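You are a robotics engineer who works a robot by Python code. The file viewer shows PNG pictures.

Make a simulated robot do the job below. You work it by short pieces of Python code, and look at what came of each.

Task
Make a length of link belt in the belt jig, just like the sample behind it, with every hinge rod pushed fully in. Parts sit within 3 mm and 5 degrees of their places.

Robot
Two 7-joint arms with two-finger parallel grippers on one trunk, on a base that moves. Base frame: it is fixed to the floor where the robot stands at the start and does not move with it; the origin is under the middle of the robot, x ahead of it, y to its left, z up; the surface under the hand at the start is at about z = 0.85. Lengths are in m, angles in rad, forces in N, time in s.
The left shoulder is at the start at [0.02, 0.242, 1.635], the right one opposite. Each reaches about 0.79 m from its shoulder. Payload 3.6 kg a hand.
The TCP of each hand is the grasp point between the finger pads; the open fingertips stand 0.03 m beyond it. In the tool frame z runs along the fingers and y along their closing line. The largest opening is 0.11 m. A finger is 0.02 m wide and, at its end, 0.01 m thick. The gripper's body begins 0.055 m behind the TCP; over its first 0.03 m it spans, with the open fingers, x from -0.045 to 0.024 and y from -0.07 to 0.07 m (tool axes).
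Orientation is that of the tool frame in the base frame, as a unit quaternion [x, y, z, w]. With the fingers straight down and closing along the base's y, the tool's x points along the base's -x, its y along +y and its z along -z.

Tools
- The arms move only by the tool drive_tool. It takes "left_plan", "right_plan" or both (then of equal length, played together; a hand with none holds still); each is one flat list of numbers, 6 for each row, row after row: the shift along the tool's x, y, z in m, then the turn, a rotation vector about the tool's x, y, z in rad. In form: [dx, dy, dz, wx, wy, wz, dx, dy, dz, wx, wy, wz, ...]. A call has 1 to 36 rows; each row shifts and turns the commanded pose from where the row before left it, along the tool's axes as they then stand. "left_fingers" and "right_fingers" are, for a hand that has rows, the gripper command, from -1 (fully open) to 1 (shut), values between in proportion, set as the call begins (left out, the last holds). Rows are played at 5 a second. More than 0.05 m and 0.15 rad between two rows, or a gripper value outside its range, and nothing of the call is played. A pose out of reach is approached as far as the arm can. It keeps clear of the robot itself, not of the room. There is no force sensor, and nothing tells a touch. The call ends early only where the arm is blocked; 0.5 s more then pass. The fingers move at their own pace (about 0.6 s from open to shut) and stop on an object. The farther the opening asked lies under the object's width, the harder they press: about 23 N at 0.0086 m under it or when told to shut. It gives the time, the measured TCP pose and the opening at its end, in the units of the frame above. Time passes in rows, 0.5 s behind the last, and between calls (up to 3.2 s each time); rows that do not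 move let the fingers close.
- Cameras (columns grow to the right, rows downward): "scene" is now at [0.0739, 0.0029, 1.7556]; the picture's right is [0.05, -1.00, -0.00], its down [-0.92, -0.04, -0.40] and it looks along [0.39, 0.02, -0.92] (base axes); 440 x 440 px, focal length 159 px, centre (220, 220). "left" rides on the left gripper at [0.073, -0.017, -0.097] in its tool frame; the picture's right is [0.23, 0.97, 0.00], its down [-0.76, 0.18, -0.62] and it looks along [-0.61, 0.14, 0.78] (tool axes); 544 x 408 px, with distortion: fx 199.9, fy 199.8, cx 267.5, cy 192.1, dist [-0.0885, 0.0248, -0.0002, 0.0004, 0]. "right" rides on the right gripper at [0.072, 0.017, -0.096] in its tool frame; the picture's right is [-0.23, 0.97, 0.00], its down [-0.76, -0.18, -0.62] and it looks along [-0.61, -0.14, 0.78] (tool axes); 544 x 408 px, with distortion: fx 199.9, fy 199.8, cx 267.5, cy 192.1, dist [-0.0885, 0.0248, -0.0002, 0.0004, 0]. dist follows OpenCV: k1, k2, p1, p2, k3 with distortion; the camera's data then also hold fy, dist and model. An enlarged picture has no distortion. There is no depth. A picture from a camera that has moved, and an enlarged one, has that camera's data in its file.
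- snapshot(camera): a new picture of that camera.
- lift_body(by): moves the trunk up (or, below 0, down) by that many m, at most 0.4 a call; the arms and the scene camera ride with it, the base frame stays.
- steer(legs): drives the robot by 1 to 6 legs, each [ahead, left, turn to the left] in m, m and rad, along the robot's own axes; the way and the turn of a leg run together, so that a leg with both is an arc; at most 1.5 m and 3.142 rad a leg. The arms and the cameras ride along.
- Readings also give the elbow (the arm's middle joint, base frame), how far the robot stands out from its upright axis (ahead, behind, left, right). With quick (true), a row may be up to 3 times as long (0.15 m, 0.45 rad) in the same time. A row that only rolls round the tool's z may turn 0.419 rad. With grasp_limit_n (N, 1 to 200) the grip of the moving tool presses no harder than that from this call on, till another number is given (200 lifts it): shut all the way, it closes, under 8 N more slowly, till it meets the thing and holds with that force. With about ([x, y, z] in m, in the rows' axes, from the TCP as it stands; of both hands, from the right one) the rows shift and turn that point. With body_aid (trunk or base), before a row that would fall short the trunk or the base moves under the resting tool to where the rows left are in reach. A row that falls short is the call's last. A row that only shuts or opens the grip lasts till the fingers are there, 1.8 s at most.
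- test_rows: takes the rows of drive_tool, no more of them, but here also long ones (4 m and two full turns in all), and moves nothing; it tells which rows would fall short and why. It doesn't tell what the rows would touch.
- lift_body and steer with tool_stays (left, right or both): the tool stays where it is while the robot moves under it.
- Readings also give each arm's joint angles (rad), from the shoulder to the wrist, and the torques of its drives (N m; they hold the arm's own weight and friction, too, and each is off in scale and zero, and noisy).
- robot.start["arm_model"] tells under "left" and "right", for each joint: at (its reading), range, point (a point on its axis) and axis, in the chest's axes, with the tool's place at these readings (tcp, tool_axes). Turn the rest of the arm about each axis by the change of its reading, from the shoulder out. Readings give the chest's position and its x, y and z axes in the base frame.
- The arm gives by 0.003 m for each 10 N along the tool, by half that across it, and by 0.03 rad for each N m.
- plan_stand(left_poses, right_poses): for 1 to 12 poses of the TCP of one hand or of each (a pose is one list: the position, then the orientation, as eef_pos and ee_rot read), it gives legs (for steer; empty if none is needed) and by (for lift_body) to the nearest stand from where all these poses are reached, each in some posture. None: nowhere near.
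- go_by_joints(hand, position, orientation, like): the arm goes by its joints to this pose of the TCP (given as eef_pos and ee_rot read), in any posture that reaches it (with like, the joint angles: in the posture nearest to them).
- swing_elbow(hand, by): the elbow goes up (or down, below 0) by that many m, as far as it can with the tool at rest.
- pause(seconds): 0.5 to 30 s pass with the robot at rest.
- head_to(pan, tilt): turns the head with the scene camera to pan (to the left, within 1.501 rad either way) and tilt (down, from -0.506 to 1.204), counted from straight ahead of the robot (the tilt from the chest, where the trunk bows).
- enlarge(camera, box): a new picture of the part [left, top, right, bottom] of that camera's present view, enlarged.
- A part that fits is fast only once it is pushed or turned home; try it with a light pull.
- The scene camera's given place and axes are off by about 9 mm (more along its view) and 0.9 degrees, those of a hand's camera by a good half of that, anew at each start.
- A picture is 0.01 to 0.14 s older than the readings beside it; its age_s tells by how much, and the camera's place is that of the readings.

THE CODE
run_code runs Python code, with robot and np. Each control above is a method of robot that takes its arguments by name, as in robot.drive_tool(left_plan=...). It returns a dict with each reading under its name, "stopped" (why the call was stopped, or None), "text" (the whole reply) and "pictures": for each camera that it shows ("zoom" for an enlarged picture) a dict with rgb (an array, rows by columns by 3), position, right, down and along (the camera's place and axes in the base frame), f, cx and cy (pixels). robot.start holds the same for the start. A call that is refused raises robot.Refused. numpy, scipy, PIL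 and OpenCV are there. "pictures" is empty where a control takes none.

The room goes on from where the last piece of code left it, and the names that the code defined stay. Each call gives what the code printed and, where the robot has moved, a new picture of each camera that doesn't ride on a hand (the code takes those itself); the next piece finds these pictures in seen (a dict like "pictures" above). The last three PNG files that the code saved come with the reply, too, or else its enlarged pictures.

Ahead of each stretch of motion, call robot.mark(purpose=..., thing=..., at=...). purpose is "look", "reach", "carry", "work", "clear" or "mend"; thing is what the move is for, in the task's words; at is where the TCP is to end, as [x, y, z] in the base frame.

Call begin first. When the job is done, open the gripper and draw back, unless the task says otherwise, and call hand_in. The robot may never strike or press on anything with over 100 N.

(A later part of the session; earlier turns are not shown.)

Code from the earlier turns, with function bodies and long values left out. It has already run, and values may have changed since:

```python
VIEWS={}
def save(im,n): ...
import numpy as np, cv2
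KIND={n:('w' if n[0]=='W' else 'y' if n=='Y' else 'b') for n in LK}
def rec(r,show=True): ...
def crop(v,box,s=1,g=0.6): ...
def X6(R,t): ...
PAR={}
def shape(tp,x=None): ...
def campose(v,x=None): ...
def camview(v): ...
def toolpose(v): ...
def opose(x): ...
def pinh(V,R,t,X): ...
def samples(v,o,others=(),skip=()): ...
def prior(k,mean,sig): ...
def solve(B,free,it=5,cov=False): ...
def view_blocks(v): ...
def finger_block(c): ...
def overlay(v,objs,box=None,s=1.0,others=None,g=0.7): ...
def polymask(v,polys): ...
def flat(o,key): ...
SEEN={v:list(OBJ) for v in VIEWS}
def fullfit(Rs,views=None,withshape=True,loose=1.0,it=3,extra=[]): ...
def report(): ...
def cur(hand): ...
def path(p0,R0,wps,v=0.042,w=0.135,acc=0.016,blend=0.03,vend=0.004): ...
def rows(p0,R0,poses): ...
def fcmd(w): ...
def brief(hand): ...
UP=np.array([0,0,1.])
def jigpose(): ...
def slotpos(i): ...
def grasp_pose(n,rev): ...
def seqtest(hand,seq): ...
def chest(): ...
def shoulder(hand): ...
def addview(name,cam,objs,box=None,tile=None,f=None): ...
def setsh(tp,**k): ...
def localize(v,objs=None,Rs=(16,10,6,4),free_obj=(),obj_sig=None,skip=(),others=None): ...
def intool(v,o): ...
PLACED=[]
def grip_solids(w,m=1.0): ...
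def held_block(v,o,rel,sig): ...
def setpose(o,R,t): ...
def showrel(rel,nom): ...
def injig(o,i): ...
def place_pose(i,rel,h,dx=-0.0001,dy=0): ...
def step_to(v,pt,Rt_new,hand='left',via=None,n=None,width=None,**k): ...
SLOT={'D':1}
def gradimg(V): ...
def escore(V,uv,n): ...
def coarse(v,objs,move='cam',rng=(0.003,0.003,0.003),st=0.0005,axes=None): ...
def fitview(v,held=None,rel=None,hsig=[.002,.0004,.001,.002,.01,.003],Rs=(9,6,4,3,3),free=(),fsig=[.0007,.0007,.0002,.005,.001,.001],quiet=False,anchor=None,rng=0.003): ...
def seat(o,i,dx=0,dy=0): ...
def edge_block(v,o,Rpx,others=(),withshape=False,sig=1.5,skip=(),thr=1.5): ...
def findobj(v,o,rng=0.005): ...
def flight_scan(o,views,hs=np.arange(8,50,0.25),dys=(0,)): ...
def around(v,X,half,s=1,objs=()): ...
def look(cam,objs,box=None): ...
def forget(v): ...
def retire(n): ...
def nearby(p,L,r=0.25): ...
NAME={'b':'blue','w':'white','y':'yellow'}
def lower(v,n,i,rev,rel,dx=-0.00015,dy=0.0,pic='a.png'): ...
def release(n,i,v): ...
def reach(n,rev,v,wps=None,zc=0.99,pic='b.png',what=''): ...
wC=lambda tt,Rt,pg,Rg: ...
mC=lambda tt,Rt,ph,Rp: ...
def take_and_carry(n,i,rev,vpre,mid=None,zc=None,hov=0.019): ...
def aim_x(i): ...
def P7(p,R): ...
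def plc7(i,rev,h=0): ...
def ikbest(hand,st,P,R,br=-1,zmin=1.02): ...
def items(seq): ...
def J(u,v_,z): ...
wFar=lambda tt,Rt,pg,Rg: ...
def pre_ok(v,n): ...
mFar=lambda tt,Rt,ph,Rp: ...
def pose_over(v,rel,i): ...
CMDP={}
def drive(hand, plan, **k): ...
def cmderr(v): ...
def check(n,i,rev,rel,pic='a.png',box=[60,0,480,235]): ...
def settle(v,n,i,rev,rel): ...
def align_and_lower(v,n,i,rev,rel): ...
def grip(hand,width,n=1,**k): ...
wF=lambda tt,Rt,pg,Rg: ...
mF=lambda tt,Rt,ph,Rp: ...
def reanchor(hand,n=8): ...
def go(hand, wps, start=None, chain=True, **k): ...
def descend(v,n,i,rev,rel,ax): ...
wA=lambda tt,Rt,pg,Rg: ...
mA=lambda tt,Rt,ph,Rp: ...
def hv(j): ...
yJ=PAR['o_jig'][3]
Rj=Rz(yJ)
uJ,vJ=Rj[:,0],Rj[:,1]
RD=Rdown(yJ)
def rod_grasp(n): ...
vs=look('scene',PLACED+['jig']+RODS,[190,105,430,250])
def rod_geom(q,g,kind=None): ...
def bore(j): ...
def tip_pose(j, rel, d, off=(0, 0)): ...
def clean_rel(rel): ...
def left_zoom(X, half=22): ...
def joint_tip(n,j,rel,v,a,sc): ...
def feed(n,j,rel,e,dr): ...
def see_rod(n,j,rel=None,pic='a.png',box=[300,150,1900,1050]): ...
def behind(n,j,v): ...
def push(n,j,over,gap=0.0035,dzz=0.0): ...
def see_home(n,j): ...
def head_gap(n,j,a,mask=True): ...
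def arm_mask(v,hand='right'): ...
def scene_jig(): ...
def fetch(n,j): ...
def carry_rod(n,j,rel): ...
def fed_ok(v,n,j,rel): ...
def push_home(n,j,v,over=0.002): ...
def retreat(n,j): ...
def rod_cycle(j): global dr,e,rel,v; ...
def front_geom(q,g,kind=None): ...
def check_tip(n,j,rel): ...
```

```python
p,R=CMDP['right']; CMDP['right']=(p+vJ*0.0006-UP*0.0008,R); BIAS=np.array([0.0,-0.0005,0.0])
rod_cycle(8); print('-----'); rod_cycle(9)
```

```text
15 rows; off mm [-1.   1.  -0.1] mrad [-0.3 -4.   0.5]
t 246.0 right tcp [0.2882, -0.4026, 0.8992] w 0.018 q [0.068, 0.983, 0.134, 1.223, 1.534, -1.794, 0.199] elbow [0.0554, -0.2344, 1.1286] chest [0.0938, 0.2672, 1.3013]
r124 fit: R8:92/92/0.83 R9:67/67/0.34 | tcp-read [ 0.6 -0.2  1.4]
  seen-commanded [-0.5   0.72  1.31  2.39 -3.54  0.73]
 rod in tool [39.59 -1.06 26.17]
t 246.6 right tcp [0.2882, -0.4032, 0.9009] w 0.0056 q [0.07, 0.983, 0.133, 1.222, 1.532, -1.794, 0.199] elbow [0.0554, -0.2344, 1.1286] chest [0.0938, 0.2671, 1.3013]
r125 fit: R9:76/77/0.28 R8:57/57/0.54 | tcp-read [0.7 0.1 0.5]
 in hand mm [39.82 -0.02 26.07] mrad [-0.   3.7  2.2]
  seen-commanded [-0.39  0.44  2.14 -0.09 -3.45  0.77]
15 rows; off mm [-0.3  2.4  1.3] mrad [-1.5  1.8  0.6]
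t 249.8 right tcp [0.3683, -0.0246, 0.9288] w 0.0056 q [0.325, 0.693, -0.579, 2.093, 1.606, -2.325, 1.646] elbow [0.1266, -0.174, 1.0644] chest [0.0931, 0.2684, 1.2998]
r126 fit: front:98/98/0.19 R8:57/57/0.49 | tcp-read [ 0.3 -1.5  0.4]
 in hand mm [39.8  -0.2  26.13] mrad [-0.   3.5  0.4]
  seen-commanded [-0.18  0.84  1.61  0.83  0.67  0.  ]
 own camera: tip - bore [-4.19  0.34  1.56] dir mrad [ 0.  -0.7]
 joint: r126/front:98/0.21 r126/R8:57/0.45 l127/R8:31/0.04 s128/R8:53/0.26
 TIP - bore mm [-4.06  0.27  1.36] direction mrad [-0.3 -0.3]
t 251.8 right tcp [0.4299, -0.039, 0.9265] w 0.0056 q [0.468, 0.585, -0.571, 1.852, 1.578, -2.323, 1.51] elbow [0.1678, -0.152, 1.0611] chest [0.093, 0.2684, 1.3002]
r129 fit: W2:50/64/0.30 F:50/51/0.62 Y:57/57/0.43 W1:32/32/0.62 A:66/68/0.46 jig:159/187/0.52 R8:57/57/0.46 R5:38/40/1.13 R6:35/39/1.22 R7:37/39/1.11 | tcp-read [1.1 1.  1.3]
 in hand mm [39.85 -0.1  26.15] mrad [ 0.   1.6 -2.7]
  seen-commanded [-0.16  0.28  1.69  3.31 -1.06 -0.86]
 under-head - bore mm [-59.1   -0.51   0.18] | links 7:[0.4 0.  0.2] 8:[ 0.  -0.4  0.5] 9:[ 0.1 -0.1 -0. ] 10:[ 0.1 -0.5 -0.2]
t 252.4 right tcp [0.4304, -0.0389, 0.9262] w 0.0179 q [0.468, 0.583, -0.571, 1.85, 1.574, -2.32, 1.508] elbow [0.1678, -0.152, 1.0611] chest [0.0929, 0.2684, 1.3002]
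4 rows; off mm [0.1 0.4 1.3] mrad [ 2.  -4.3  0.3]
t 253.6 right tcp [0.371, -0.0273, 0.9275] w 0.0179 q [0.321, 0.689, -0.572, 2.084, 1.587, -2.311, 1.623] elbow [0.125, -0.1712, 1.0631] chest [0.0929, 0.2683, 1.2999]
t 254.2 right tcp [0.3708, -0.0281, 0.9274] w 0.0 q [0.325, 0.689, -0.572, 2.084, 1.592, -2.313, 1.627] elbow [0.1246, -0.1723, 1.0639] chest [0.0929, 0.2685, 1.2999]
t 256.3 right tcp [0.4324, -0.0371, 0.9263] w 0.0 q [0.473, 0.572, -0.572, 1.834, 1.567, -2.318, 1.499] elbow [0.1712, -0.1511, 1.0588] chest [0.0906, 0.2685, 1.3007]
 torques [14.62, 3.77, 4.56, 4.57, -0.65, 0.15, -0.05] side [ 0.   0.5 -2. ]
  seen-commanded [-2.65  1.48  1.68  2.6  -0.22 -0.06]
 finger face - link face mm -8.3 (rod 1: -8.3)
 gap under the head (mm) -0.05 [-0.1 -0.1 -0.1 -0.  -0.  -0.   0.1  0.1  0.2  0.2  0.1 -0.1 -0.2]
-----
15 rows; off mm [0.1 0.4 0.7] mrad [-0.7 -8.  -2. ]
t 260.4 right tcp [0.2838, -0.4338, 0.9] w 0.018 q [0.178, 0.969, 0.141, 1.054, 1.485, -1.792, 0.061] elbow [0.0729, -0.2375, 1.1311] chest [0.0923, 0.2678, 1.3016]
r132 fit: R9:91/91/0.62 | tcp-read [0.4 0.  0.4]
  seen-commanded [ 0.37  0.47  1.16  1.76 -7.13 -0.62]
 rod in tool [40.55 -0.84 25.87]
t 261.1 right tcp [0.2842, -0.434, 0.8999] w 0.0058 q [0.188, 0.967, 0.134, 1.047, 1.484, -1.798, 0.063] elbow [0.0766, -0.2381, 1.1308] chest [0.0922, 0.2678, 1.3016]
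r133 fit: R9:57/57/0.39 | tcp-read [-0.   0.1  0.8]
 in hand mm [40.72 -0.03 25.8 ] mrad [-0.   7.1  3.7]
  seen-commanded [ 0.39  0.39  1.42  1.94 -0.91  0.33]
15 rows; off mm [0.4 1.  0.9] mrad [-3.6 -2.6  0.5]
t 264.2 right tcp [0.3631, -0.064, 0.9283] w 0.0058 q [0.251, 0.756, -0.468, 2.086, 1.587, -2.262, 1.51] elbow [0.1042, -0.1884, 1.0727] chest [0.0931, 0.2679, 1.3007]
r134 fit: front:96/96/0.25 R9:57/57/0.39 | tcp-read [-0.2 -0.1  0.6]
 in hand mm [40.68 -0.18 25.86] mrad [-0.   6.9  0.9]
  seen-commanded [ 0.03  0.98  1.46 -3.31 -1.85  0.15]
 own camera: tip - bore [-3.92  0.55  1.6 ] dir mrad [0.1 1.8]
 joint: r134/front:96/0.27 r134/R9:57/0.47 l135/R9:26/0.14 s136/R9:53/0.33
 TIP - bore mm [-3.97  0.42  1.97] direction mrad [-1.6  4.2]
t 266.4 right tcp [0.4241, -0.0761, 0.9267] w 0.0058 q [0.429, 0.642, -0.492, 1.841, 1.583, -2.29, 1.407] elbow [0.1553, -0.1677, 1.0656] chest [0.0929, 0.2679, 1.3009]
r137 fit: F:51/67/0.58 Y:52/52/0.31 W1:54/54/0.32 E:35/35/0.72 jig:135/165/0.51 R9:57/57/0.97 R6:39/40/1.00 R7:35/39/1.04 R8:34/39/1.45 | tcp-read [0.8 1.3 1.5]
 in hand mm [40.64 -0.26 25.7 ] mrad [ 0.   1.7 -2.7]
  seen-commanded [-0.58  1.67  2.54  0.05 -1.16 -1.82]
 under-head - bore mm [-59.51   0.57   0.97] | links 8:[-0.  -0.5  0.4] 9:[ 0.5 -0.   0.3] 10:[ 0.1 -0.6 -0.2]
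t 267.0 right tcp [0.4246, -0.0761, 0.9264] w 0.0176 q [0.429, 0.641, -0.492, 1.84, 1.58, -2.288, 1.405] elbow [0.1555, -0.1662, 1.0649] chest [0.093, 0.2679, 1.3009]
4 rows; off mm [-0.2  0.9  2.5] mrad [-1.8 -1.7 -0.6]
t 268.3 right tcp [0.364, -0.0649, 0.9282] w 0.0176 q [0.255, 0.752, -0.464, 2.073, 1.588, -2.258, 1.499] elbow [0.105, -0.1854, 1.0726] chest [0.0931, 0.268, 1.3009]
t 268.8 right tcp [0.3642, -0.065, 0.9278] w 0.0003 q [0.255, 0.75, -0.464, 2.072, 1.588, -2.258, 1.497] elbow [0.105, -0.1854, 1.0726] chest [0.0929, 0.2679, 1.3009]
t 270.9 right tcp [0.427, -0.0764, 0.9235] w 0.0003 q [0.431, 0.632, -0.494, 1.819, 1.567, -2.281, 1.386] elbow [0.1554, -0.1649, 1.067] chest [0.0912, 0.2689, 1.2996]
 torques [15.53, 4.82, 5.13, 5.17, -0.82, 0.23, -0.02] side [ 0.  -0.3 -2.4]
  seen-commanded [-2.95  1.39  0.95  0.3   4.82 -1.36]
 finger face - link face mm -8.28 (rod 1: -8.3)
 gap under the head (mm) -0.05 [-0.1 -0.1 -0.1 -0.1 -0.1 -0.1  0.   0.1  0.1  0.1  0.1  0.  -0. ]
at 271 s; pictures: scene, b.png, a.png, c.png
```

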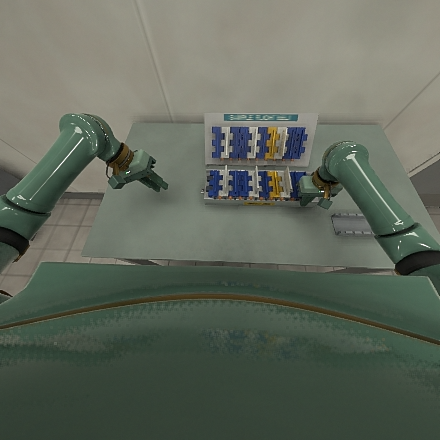

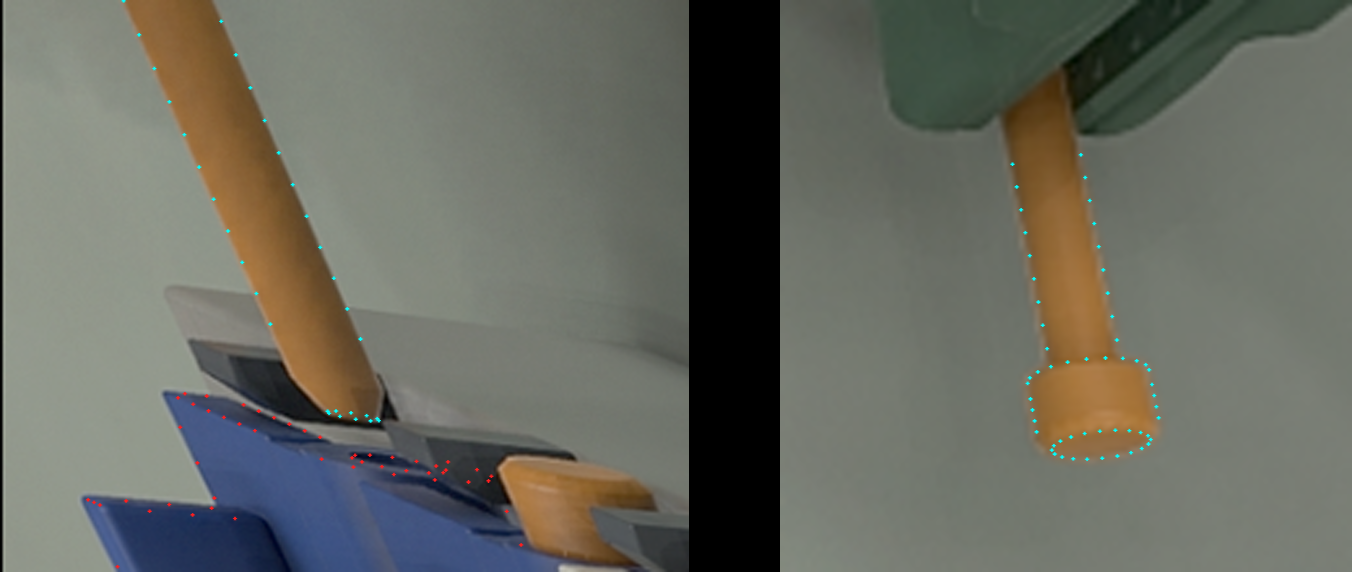

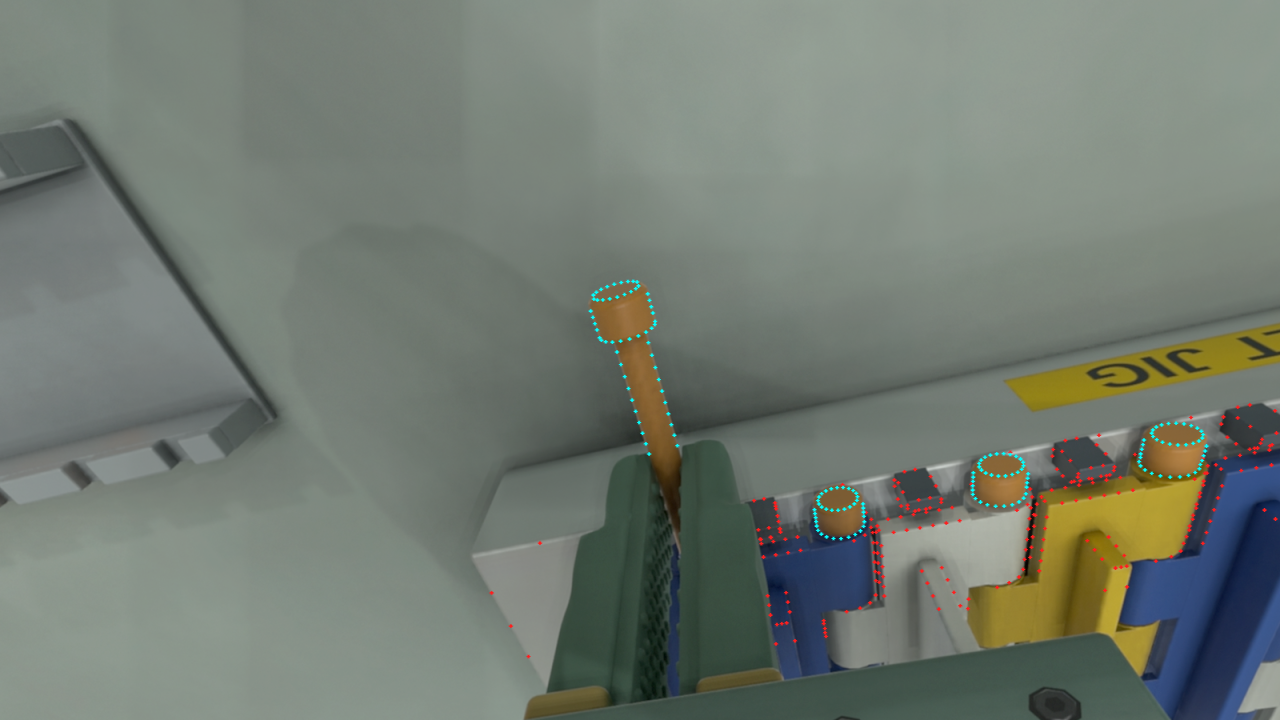

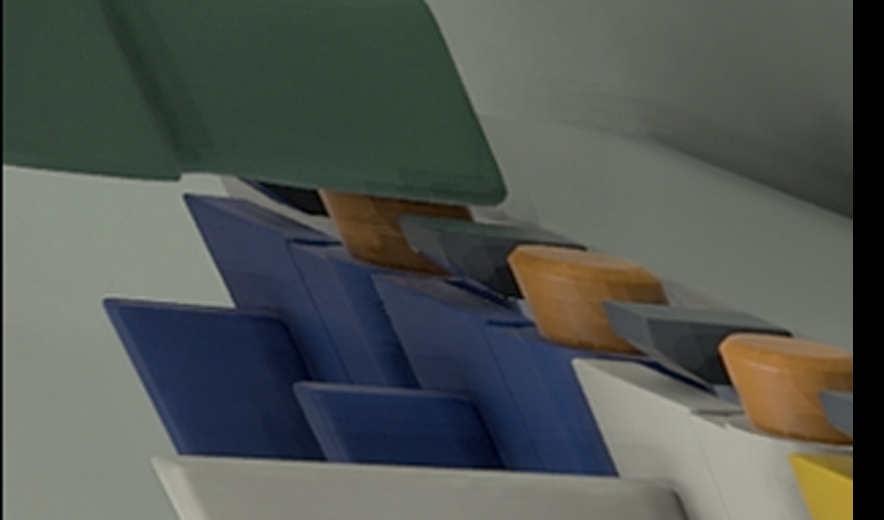

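```python
retreat('R9',9)
p,R=CMDP['right']; pe=J(-0.16,-0.21,1.01)
robot.mark(purpose='clear',thing='finished belt',at=[float(x) for x in pe])
ps=path(p,R,[(p-uJ*0.03+UP*0.01,None),(pe,RD)]); pl=rows(p,R,ps); print(robot.test_rows(right_plan=pl)['text'])
r=rec(robot.drive_tool(right_plan=pl,right_fingers=-1.0,left_plan=[0.0]*len(pl),left_fingers=-1.0),False); brief('right'); brief('left')
RR=['R%d'%k for k in range(1,10)]
for o in PLACED: x,w=injig(o,SLOT[o]); seat(o,SLOT[o],0.0004,np.clip(x[1],-.4,.4)/1000)
for k,o in enumerate(RR): PAR['o_'+o]=np.r_[bore(k+1),yJ,0,0]
fl=look('left',PLACED+['jig','front']+RR); fr=look('right',PLACED+['jig','front']+RR); fs=look('scene',PLACED+['jig','front']+RR,[190,105,335,225])
PAR['v_'+fs]=PAR['v_'+vs].copy(); arm_mask(fs)
for a in(fl,fr,fs): fitview(a,rng=0.002,quiet=True)
for R_ in(4,3,3):
    B=[];E=[]
    for a in(fl,fr,fs):
        B+=view_blocks(a)
        for o in SEEN[a]:
            b=edge_block(a,o,R_*(0.6 if a==fs else 1),[x for x in SEEN[a] if x!='front'],skip=('tip','shaft'))
            if b: E.append(b)
    for o in PLACED: B.append(prior('o_'+o,PAR['o_'+o],[.001,.001,.001,.01,.02,.01]))
    for o in RR: B.append(prior('o_'+o,PAR['o_'+o],[.002,.001,.001,.0005,.0005,.0005]))
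    solve(B+E,['v_'+a for a in(fl,fr,fs)]+['o_'+o for o in PLACED+RR],it=3)
for o in sorted(PLACED,key=SLOT.get): x,w=injig(o,SLOT[o]); print('place',SLOT[o],NAME[KIND[o]],'mm',x.round(2),'deg',np.degrees(w/1000).round(2))
for k,o in enumerate(RR): print('rod',k+1,'under-head to knuckle face mm',(Rj.T@(PAR['o_'+o][:3]-bore(k+1))*1000).round(2))
save(cv2.resize(VIEWS[fs]['rgb'],None,fx=1.6,fy=1.6,interpolation=cv2.INTER_CUBIC),'a.png'); save(crop(VIEWS[fl],[0,60,1100,960],1.2,0.8),'b.png'); save(crop(VIEWS[fr],[1000,300,2354,1100],1.1,0.8),'c.png')
```

```text
every row is in reach
t 273.5 right tcp [0.3353, -0.117, 1.0114] w 0.1099 q [0.262, 1.051, -0.319, 2.234, 1.934, -2.279, 1.571] elbow [0.0837, -0.2453, 1.1437] chest [0.0926, 0.2692, 1.301]
t 273.5 left tcp [0.5118, 0.4216, 1.0053] w 0.1098 q [0.562, 0.826, -0.559, 1.922, 1.936, -1.888, 1.309] elbow [0.3176, 0.6955, 1.1147] chest [0.0926, 0.2692, 1.301]
place 1 blue mm [ 0.48  0.26 -0.17] deg [-0.02  0.07  0.22]
place 2 white mm [ 0.72  0.11 -0.15] deg [-0.08 -0.12 -0.04]
place 3 blue mm [ 0.64  0.25 -0.27] deg [0.29 0.08 0.15]
place 4 blue mm [ 0.53 -0.11 -0.27] deg [ 0.11  0.14 -0.19]
place 5 white mm [ 0.63  0.5  -0.11] deg [ 0.13 -0.01 -0.  ]
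place 6 blue mm [ 0.52  0.11 -0.26] deg [-0.07  0.06  0.12]
place 7 yellow mm [ 0.56  0.23 -0.12] deg [ 0.18  0.03 -0.02]
place 8 white mm [ 0.44 -0.36 -0.12] deg [-0.09 -0.07  0.07]
place 9 blue mm [ 0.48  0.01 -0.29] deg [0.47 0.08 0.15]
place 10 blue mm [ 0.71 -0.27 -0.2 ] deg [ 0.01 -0.1  -0.05]
rod 1 under-head to knuckle face mm [-0.31  0.14 -0.47]
rod 2 under-head to knuckle face mm [-0.38 -0.44 -0.45]
rod 3 under-head to knuckle face mm [-0.26  0.45 -0.45]
rod 4 under-head to knuckle face mm [-0.29 -0.51 -0.55]
rod 5 under-head to knuckle face mm [-0.42 -0.01 -0.55]
rod 6 under-head to knuckle face mm [-0.18  0.18 -0.57]
rod 7 under-head to knuckle face mm [-0.17  0.32 -0.57]
rod 8 under-head to knuckle face mm [-0.33  0.09 -0.56]
rod 9 under-head to knuckle face mm [-0.27  0.57 -0.51]
at 274 s; pictures: scene, a.png, b.png, c.png
```

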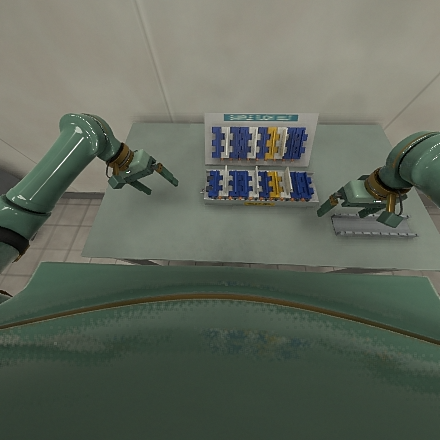

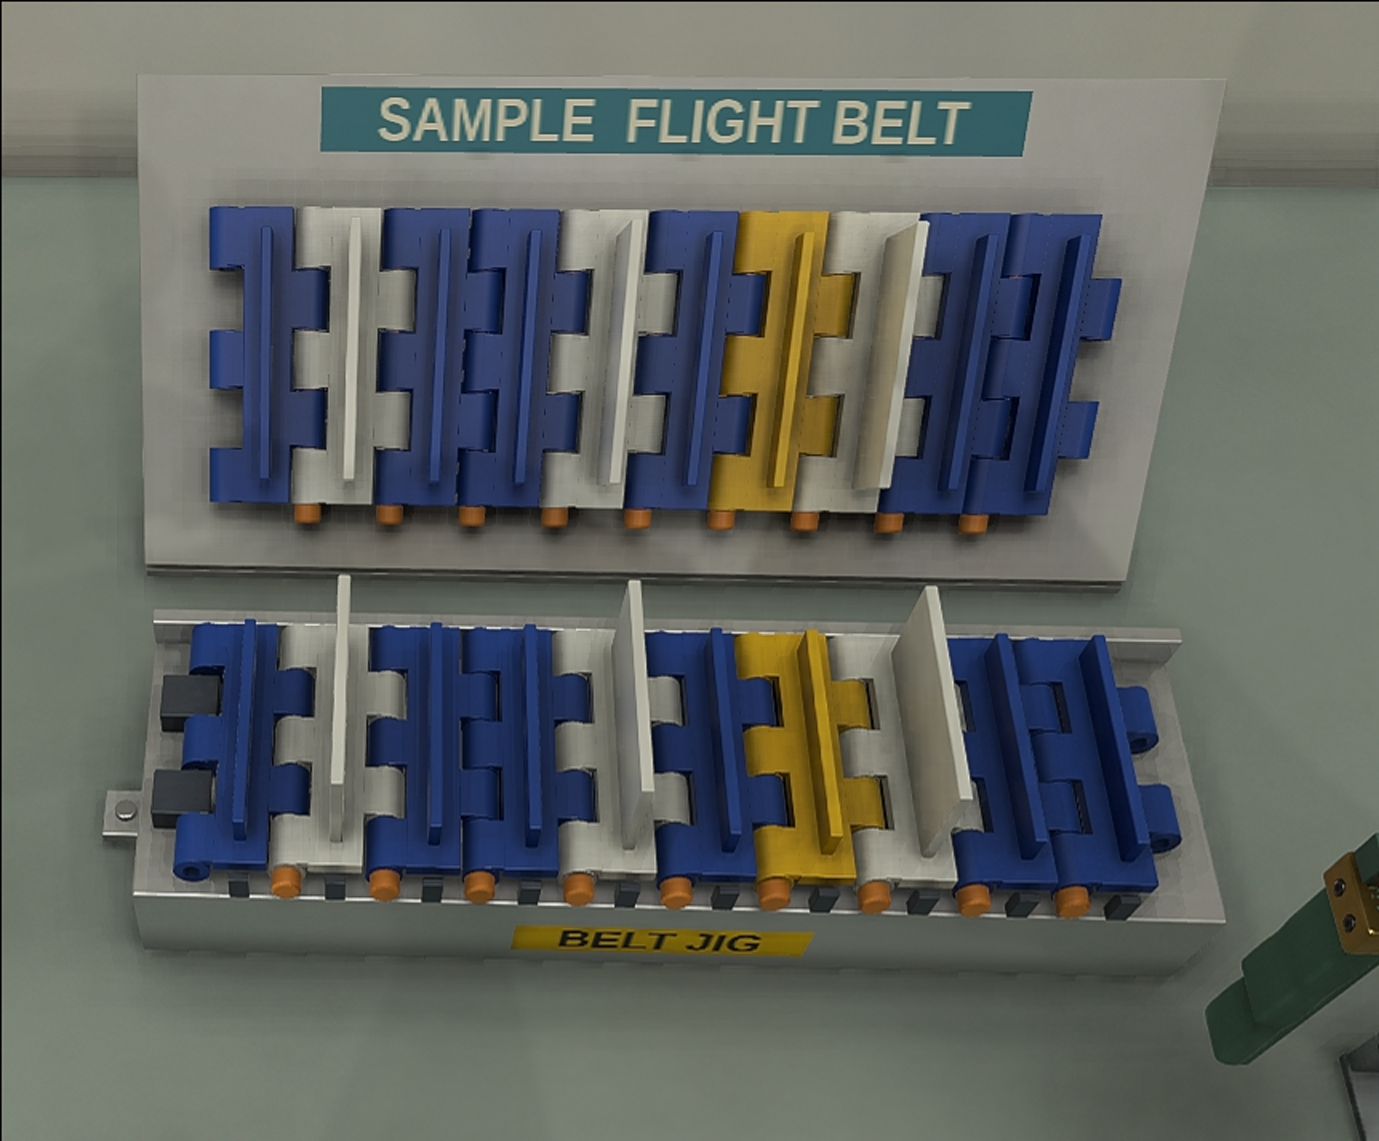

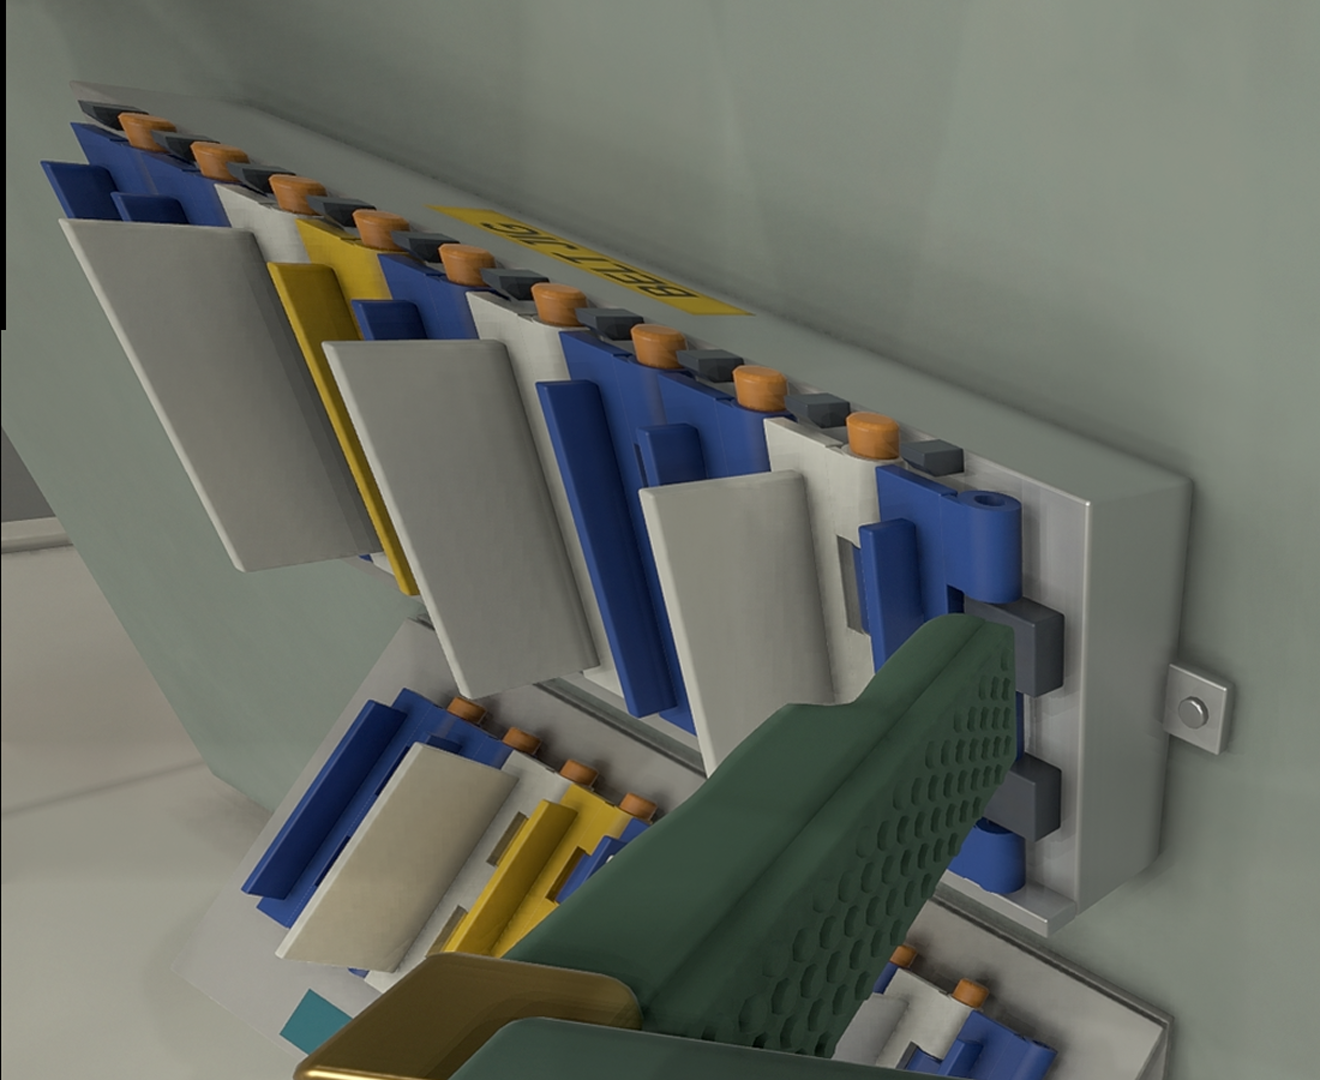

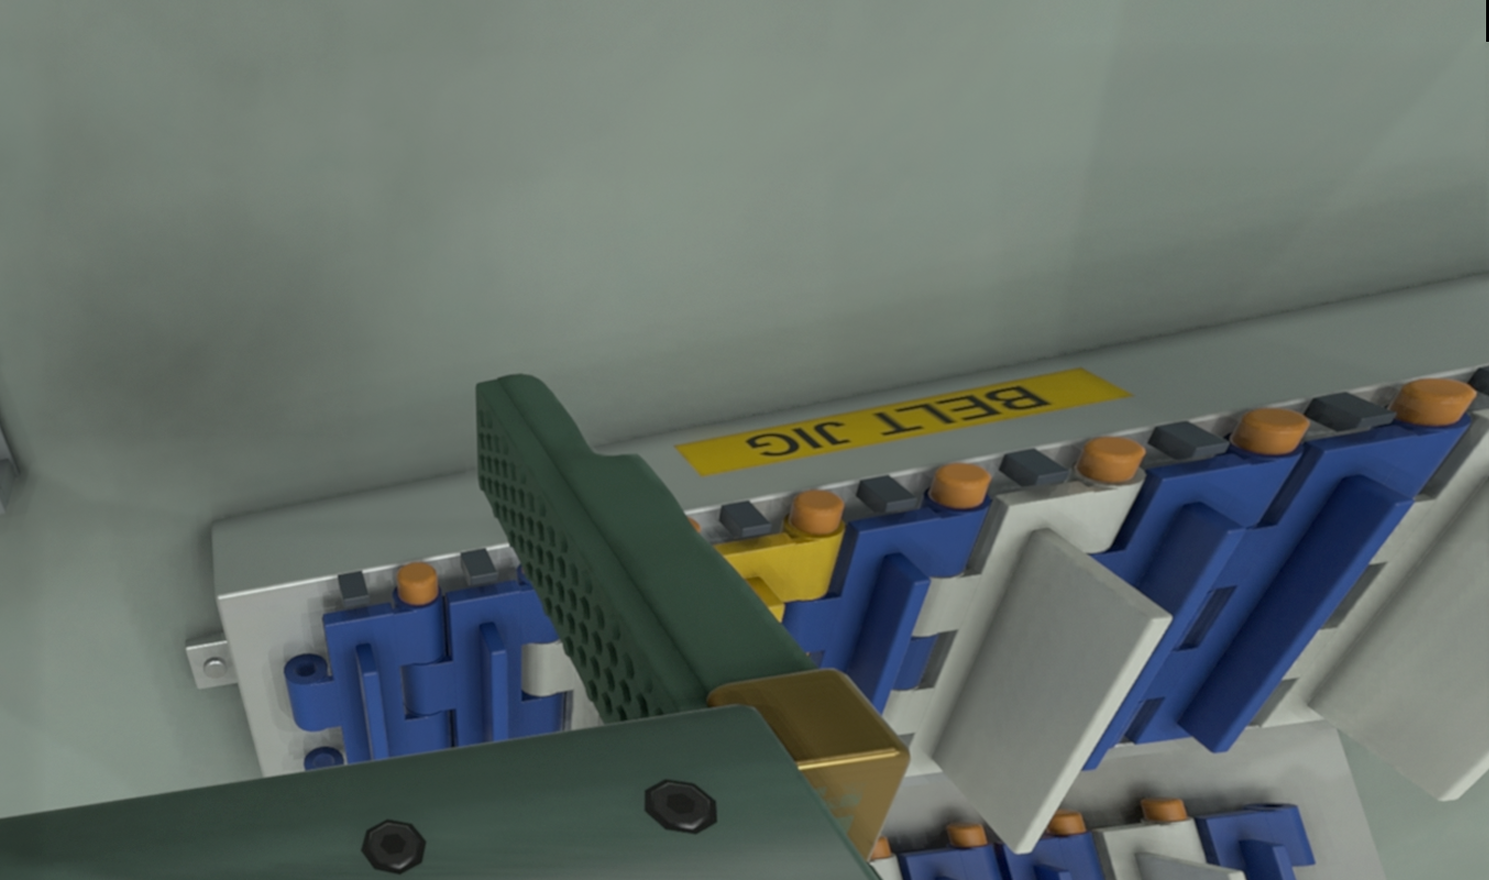

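Request:
hand_in()

```text
Handed in.
```

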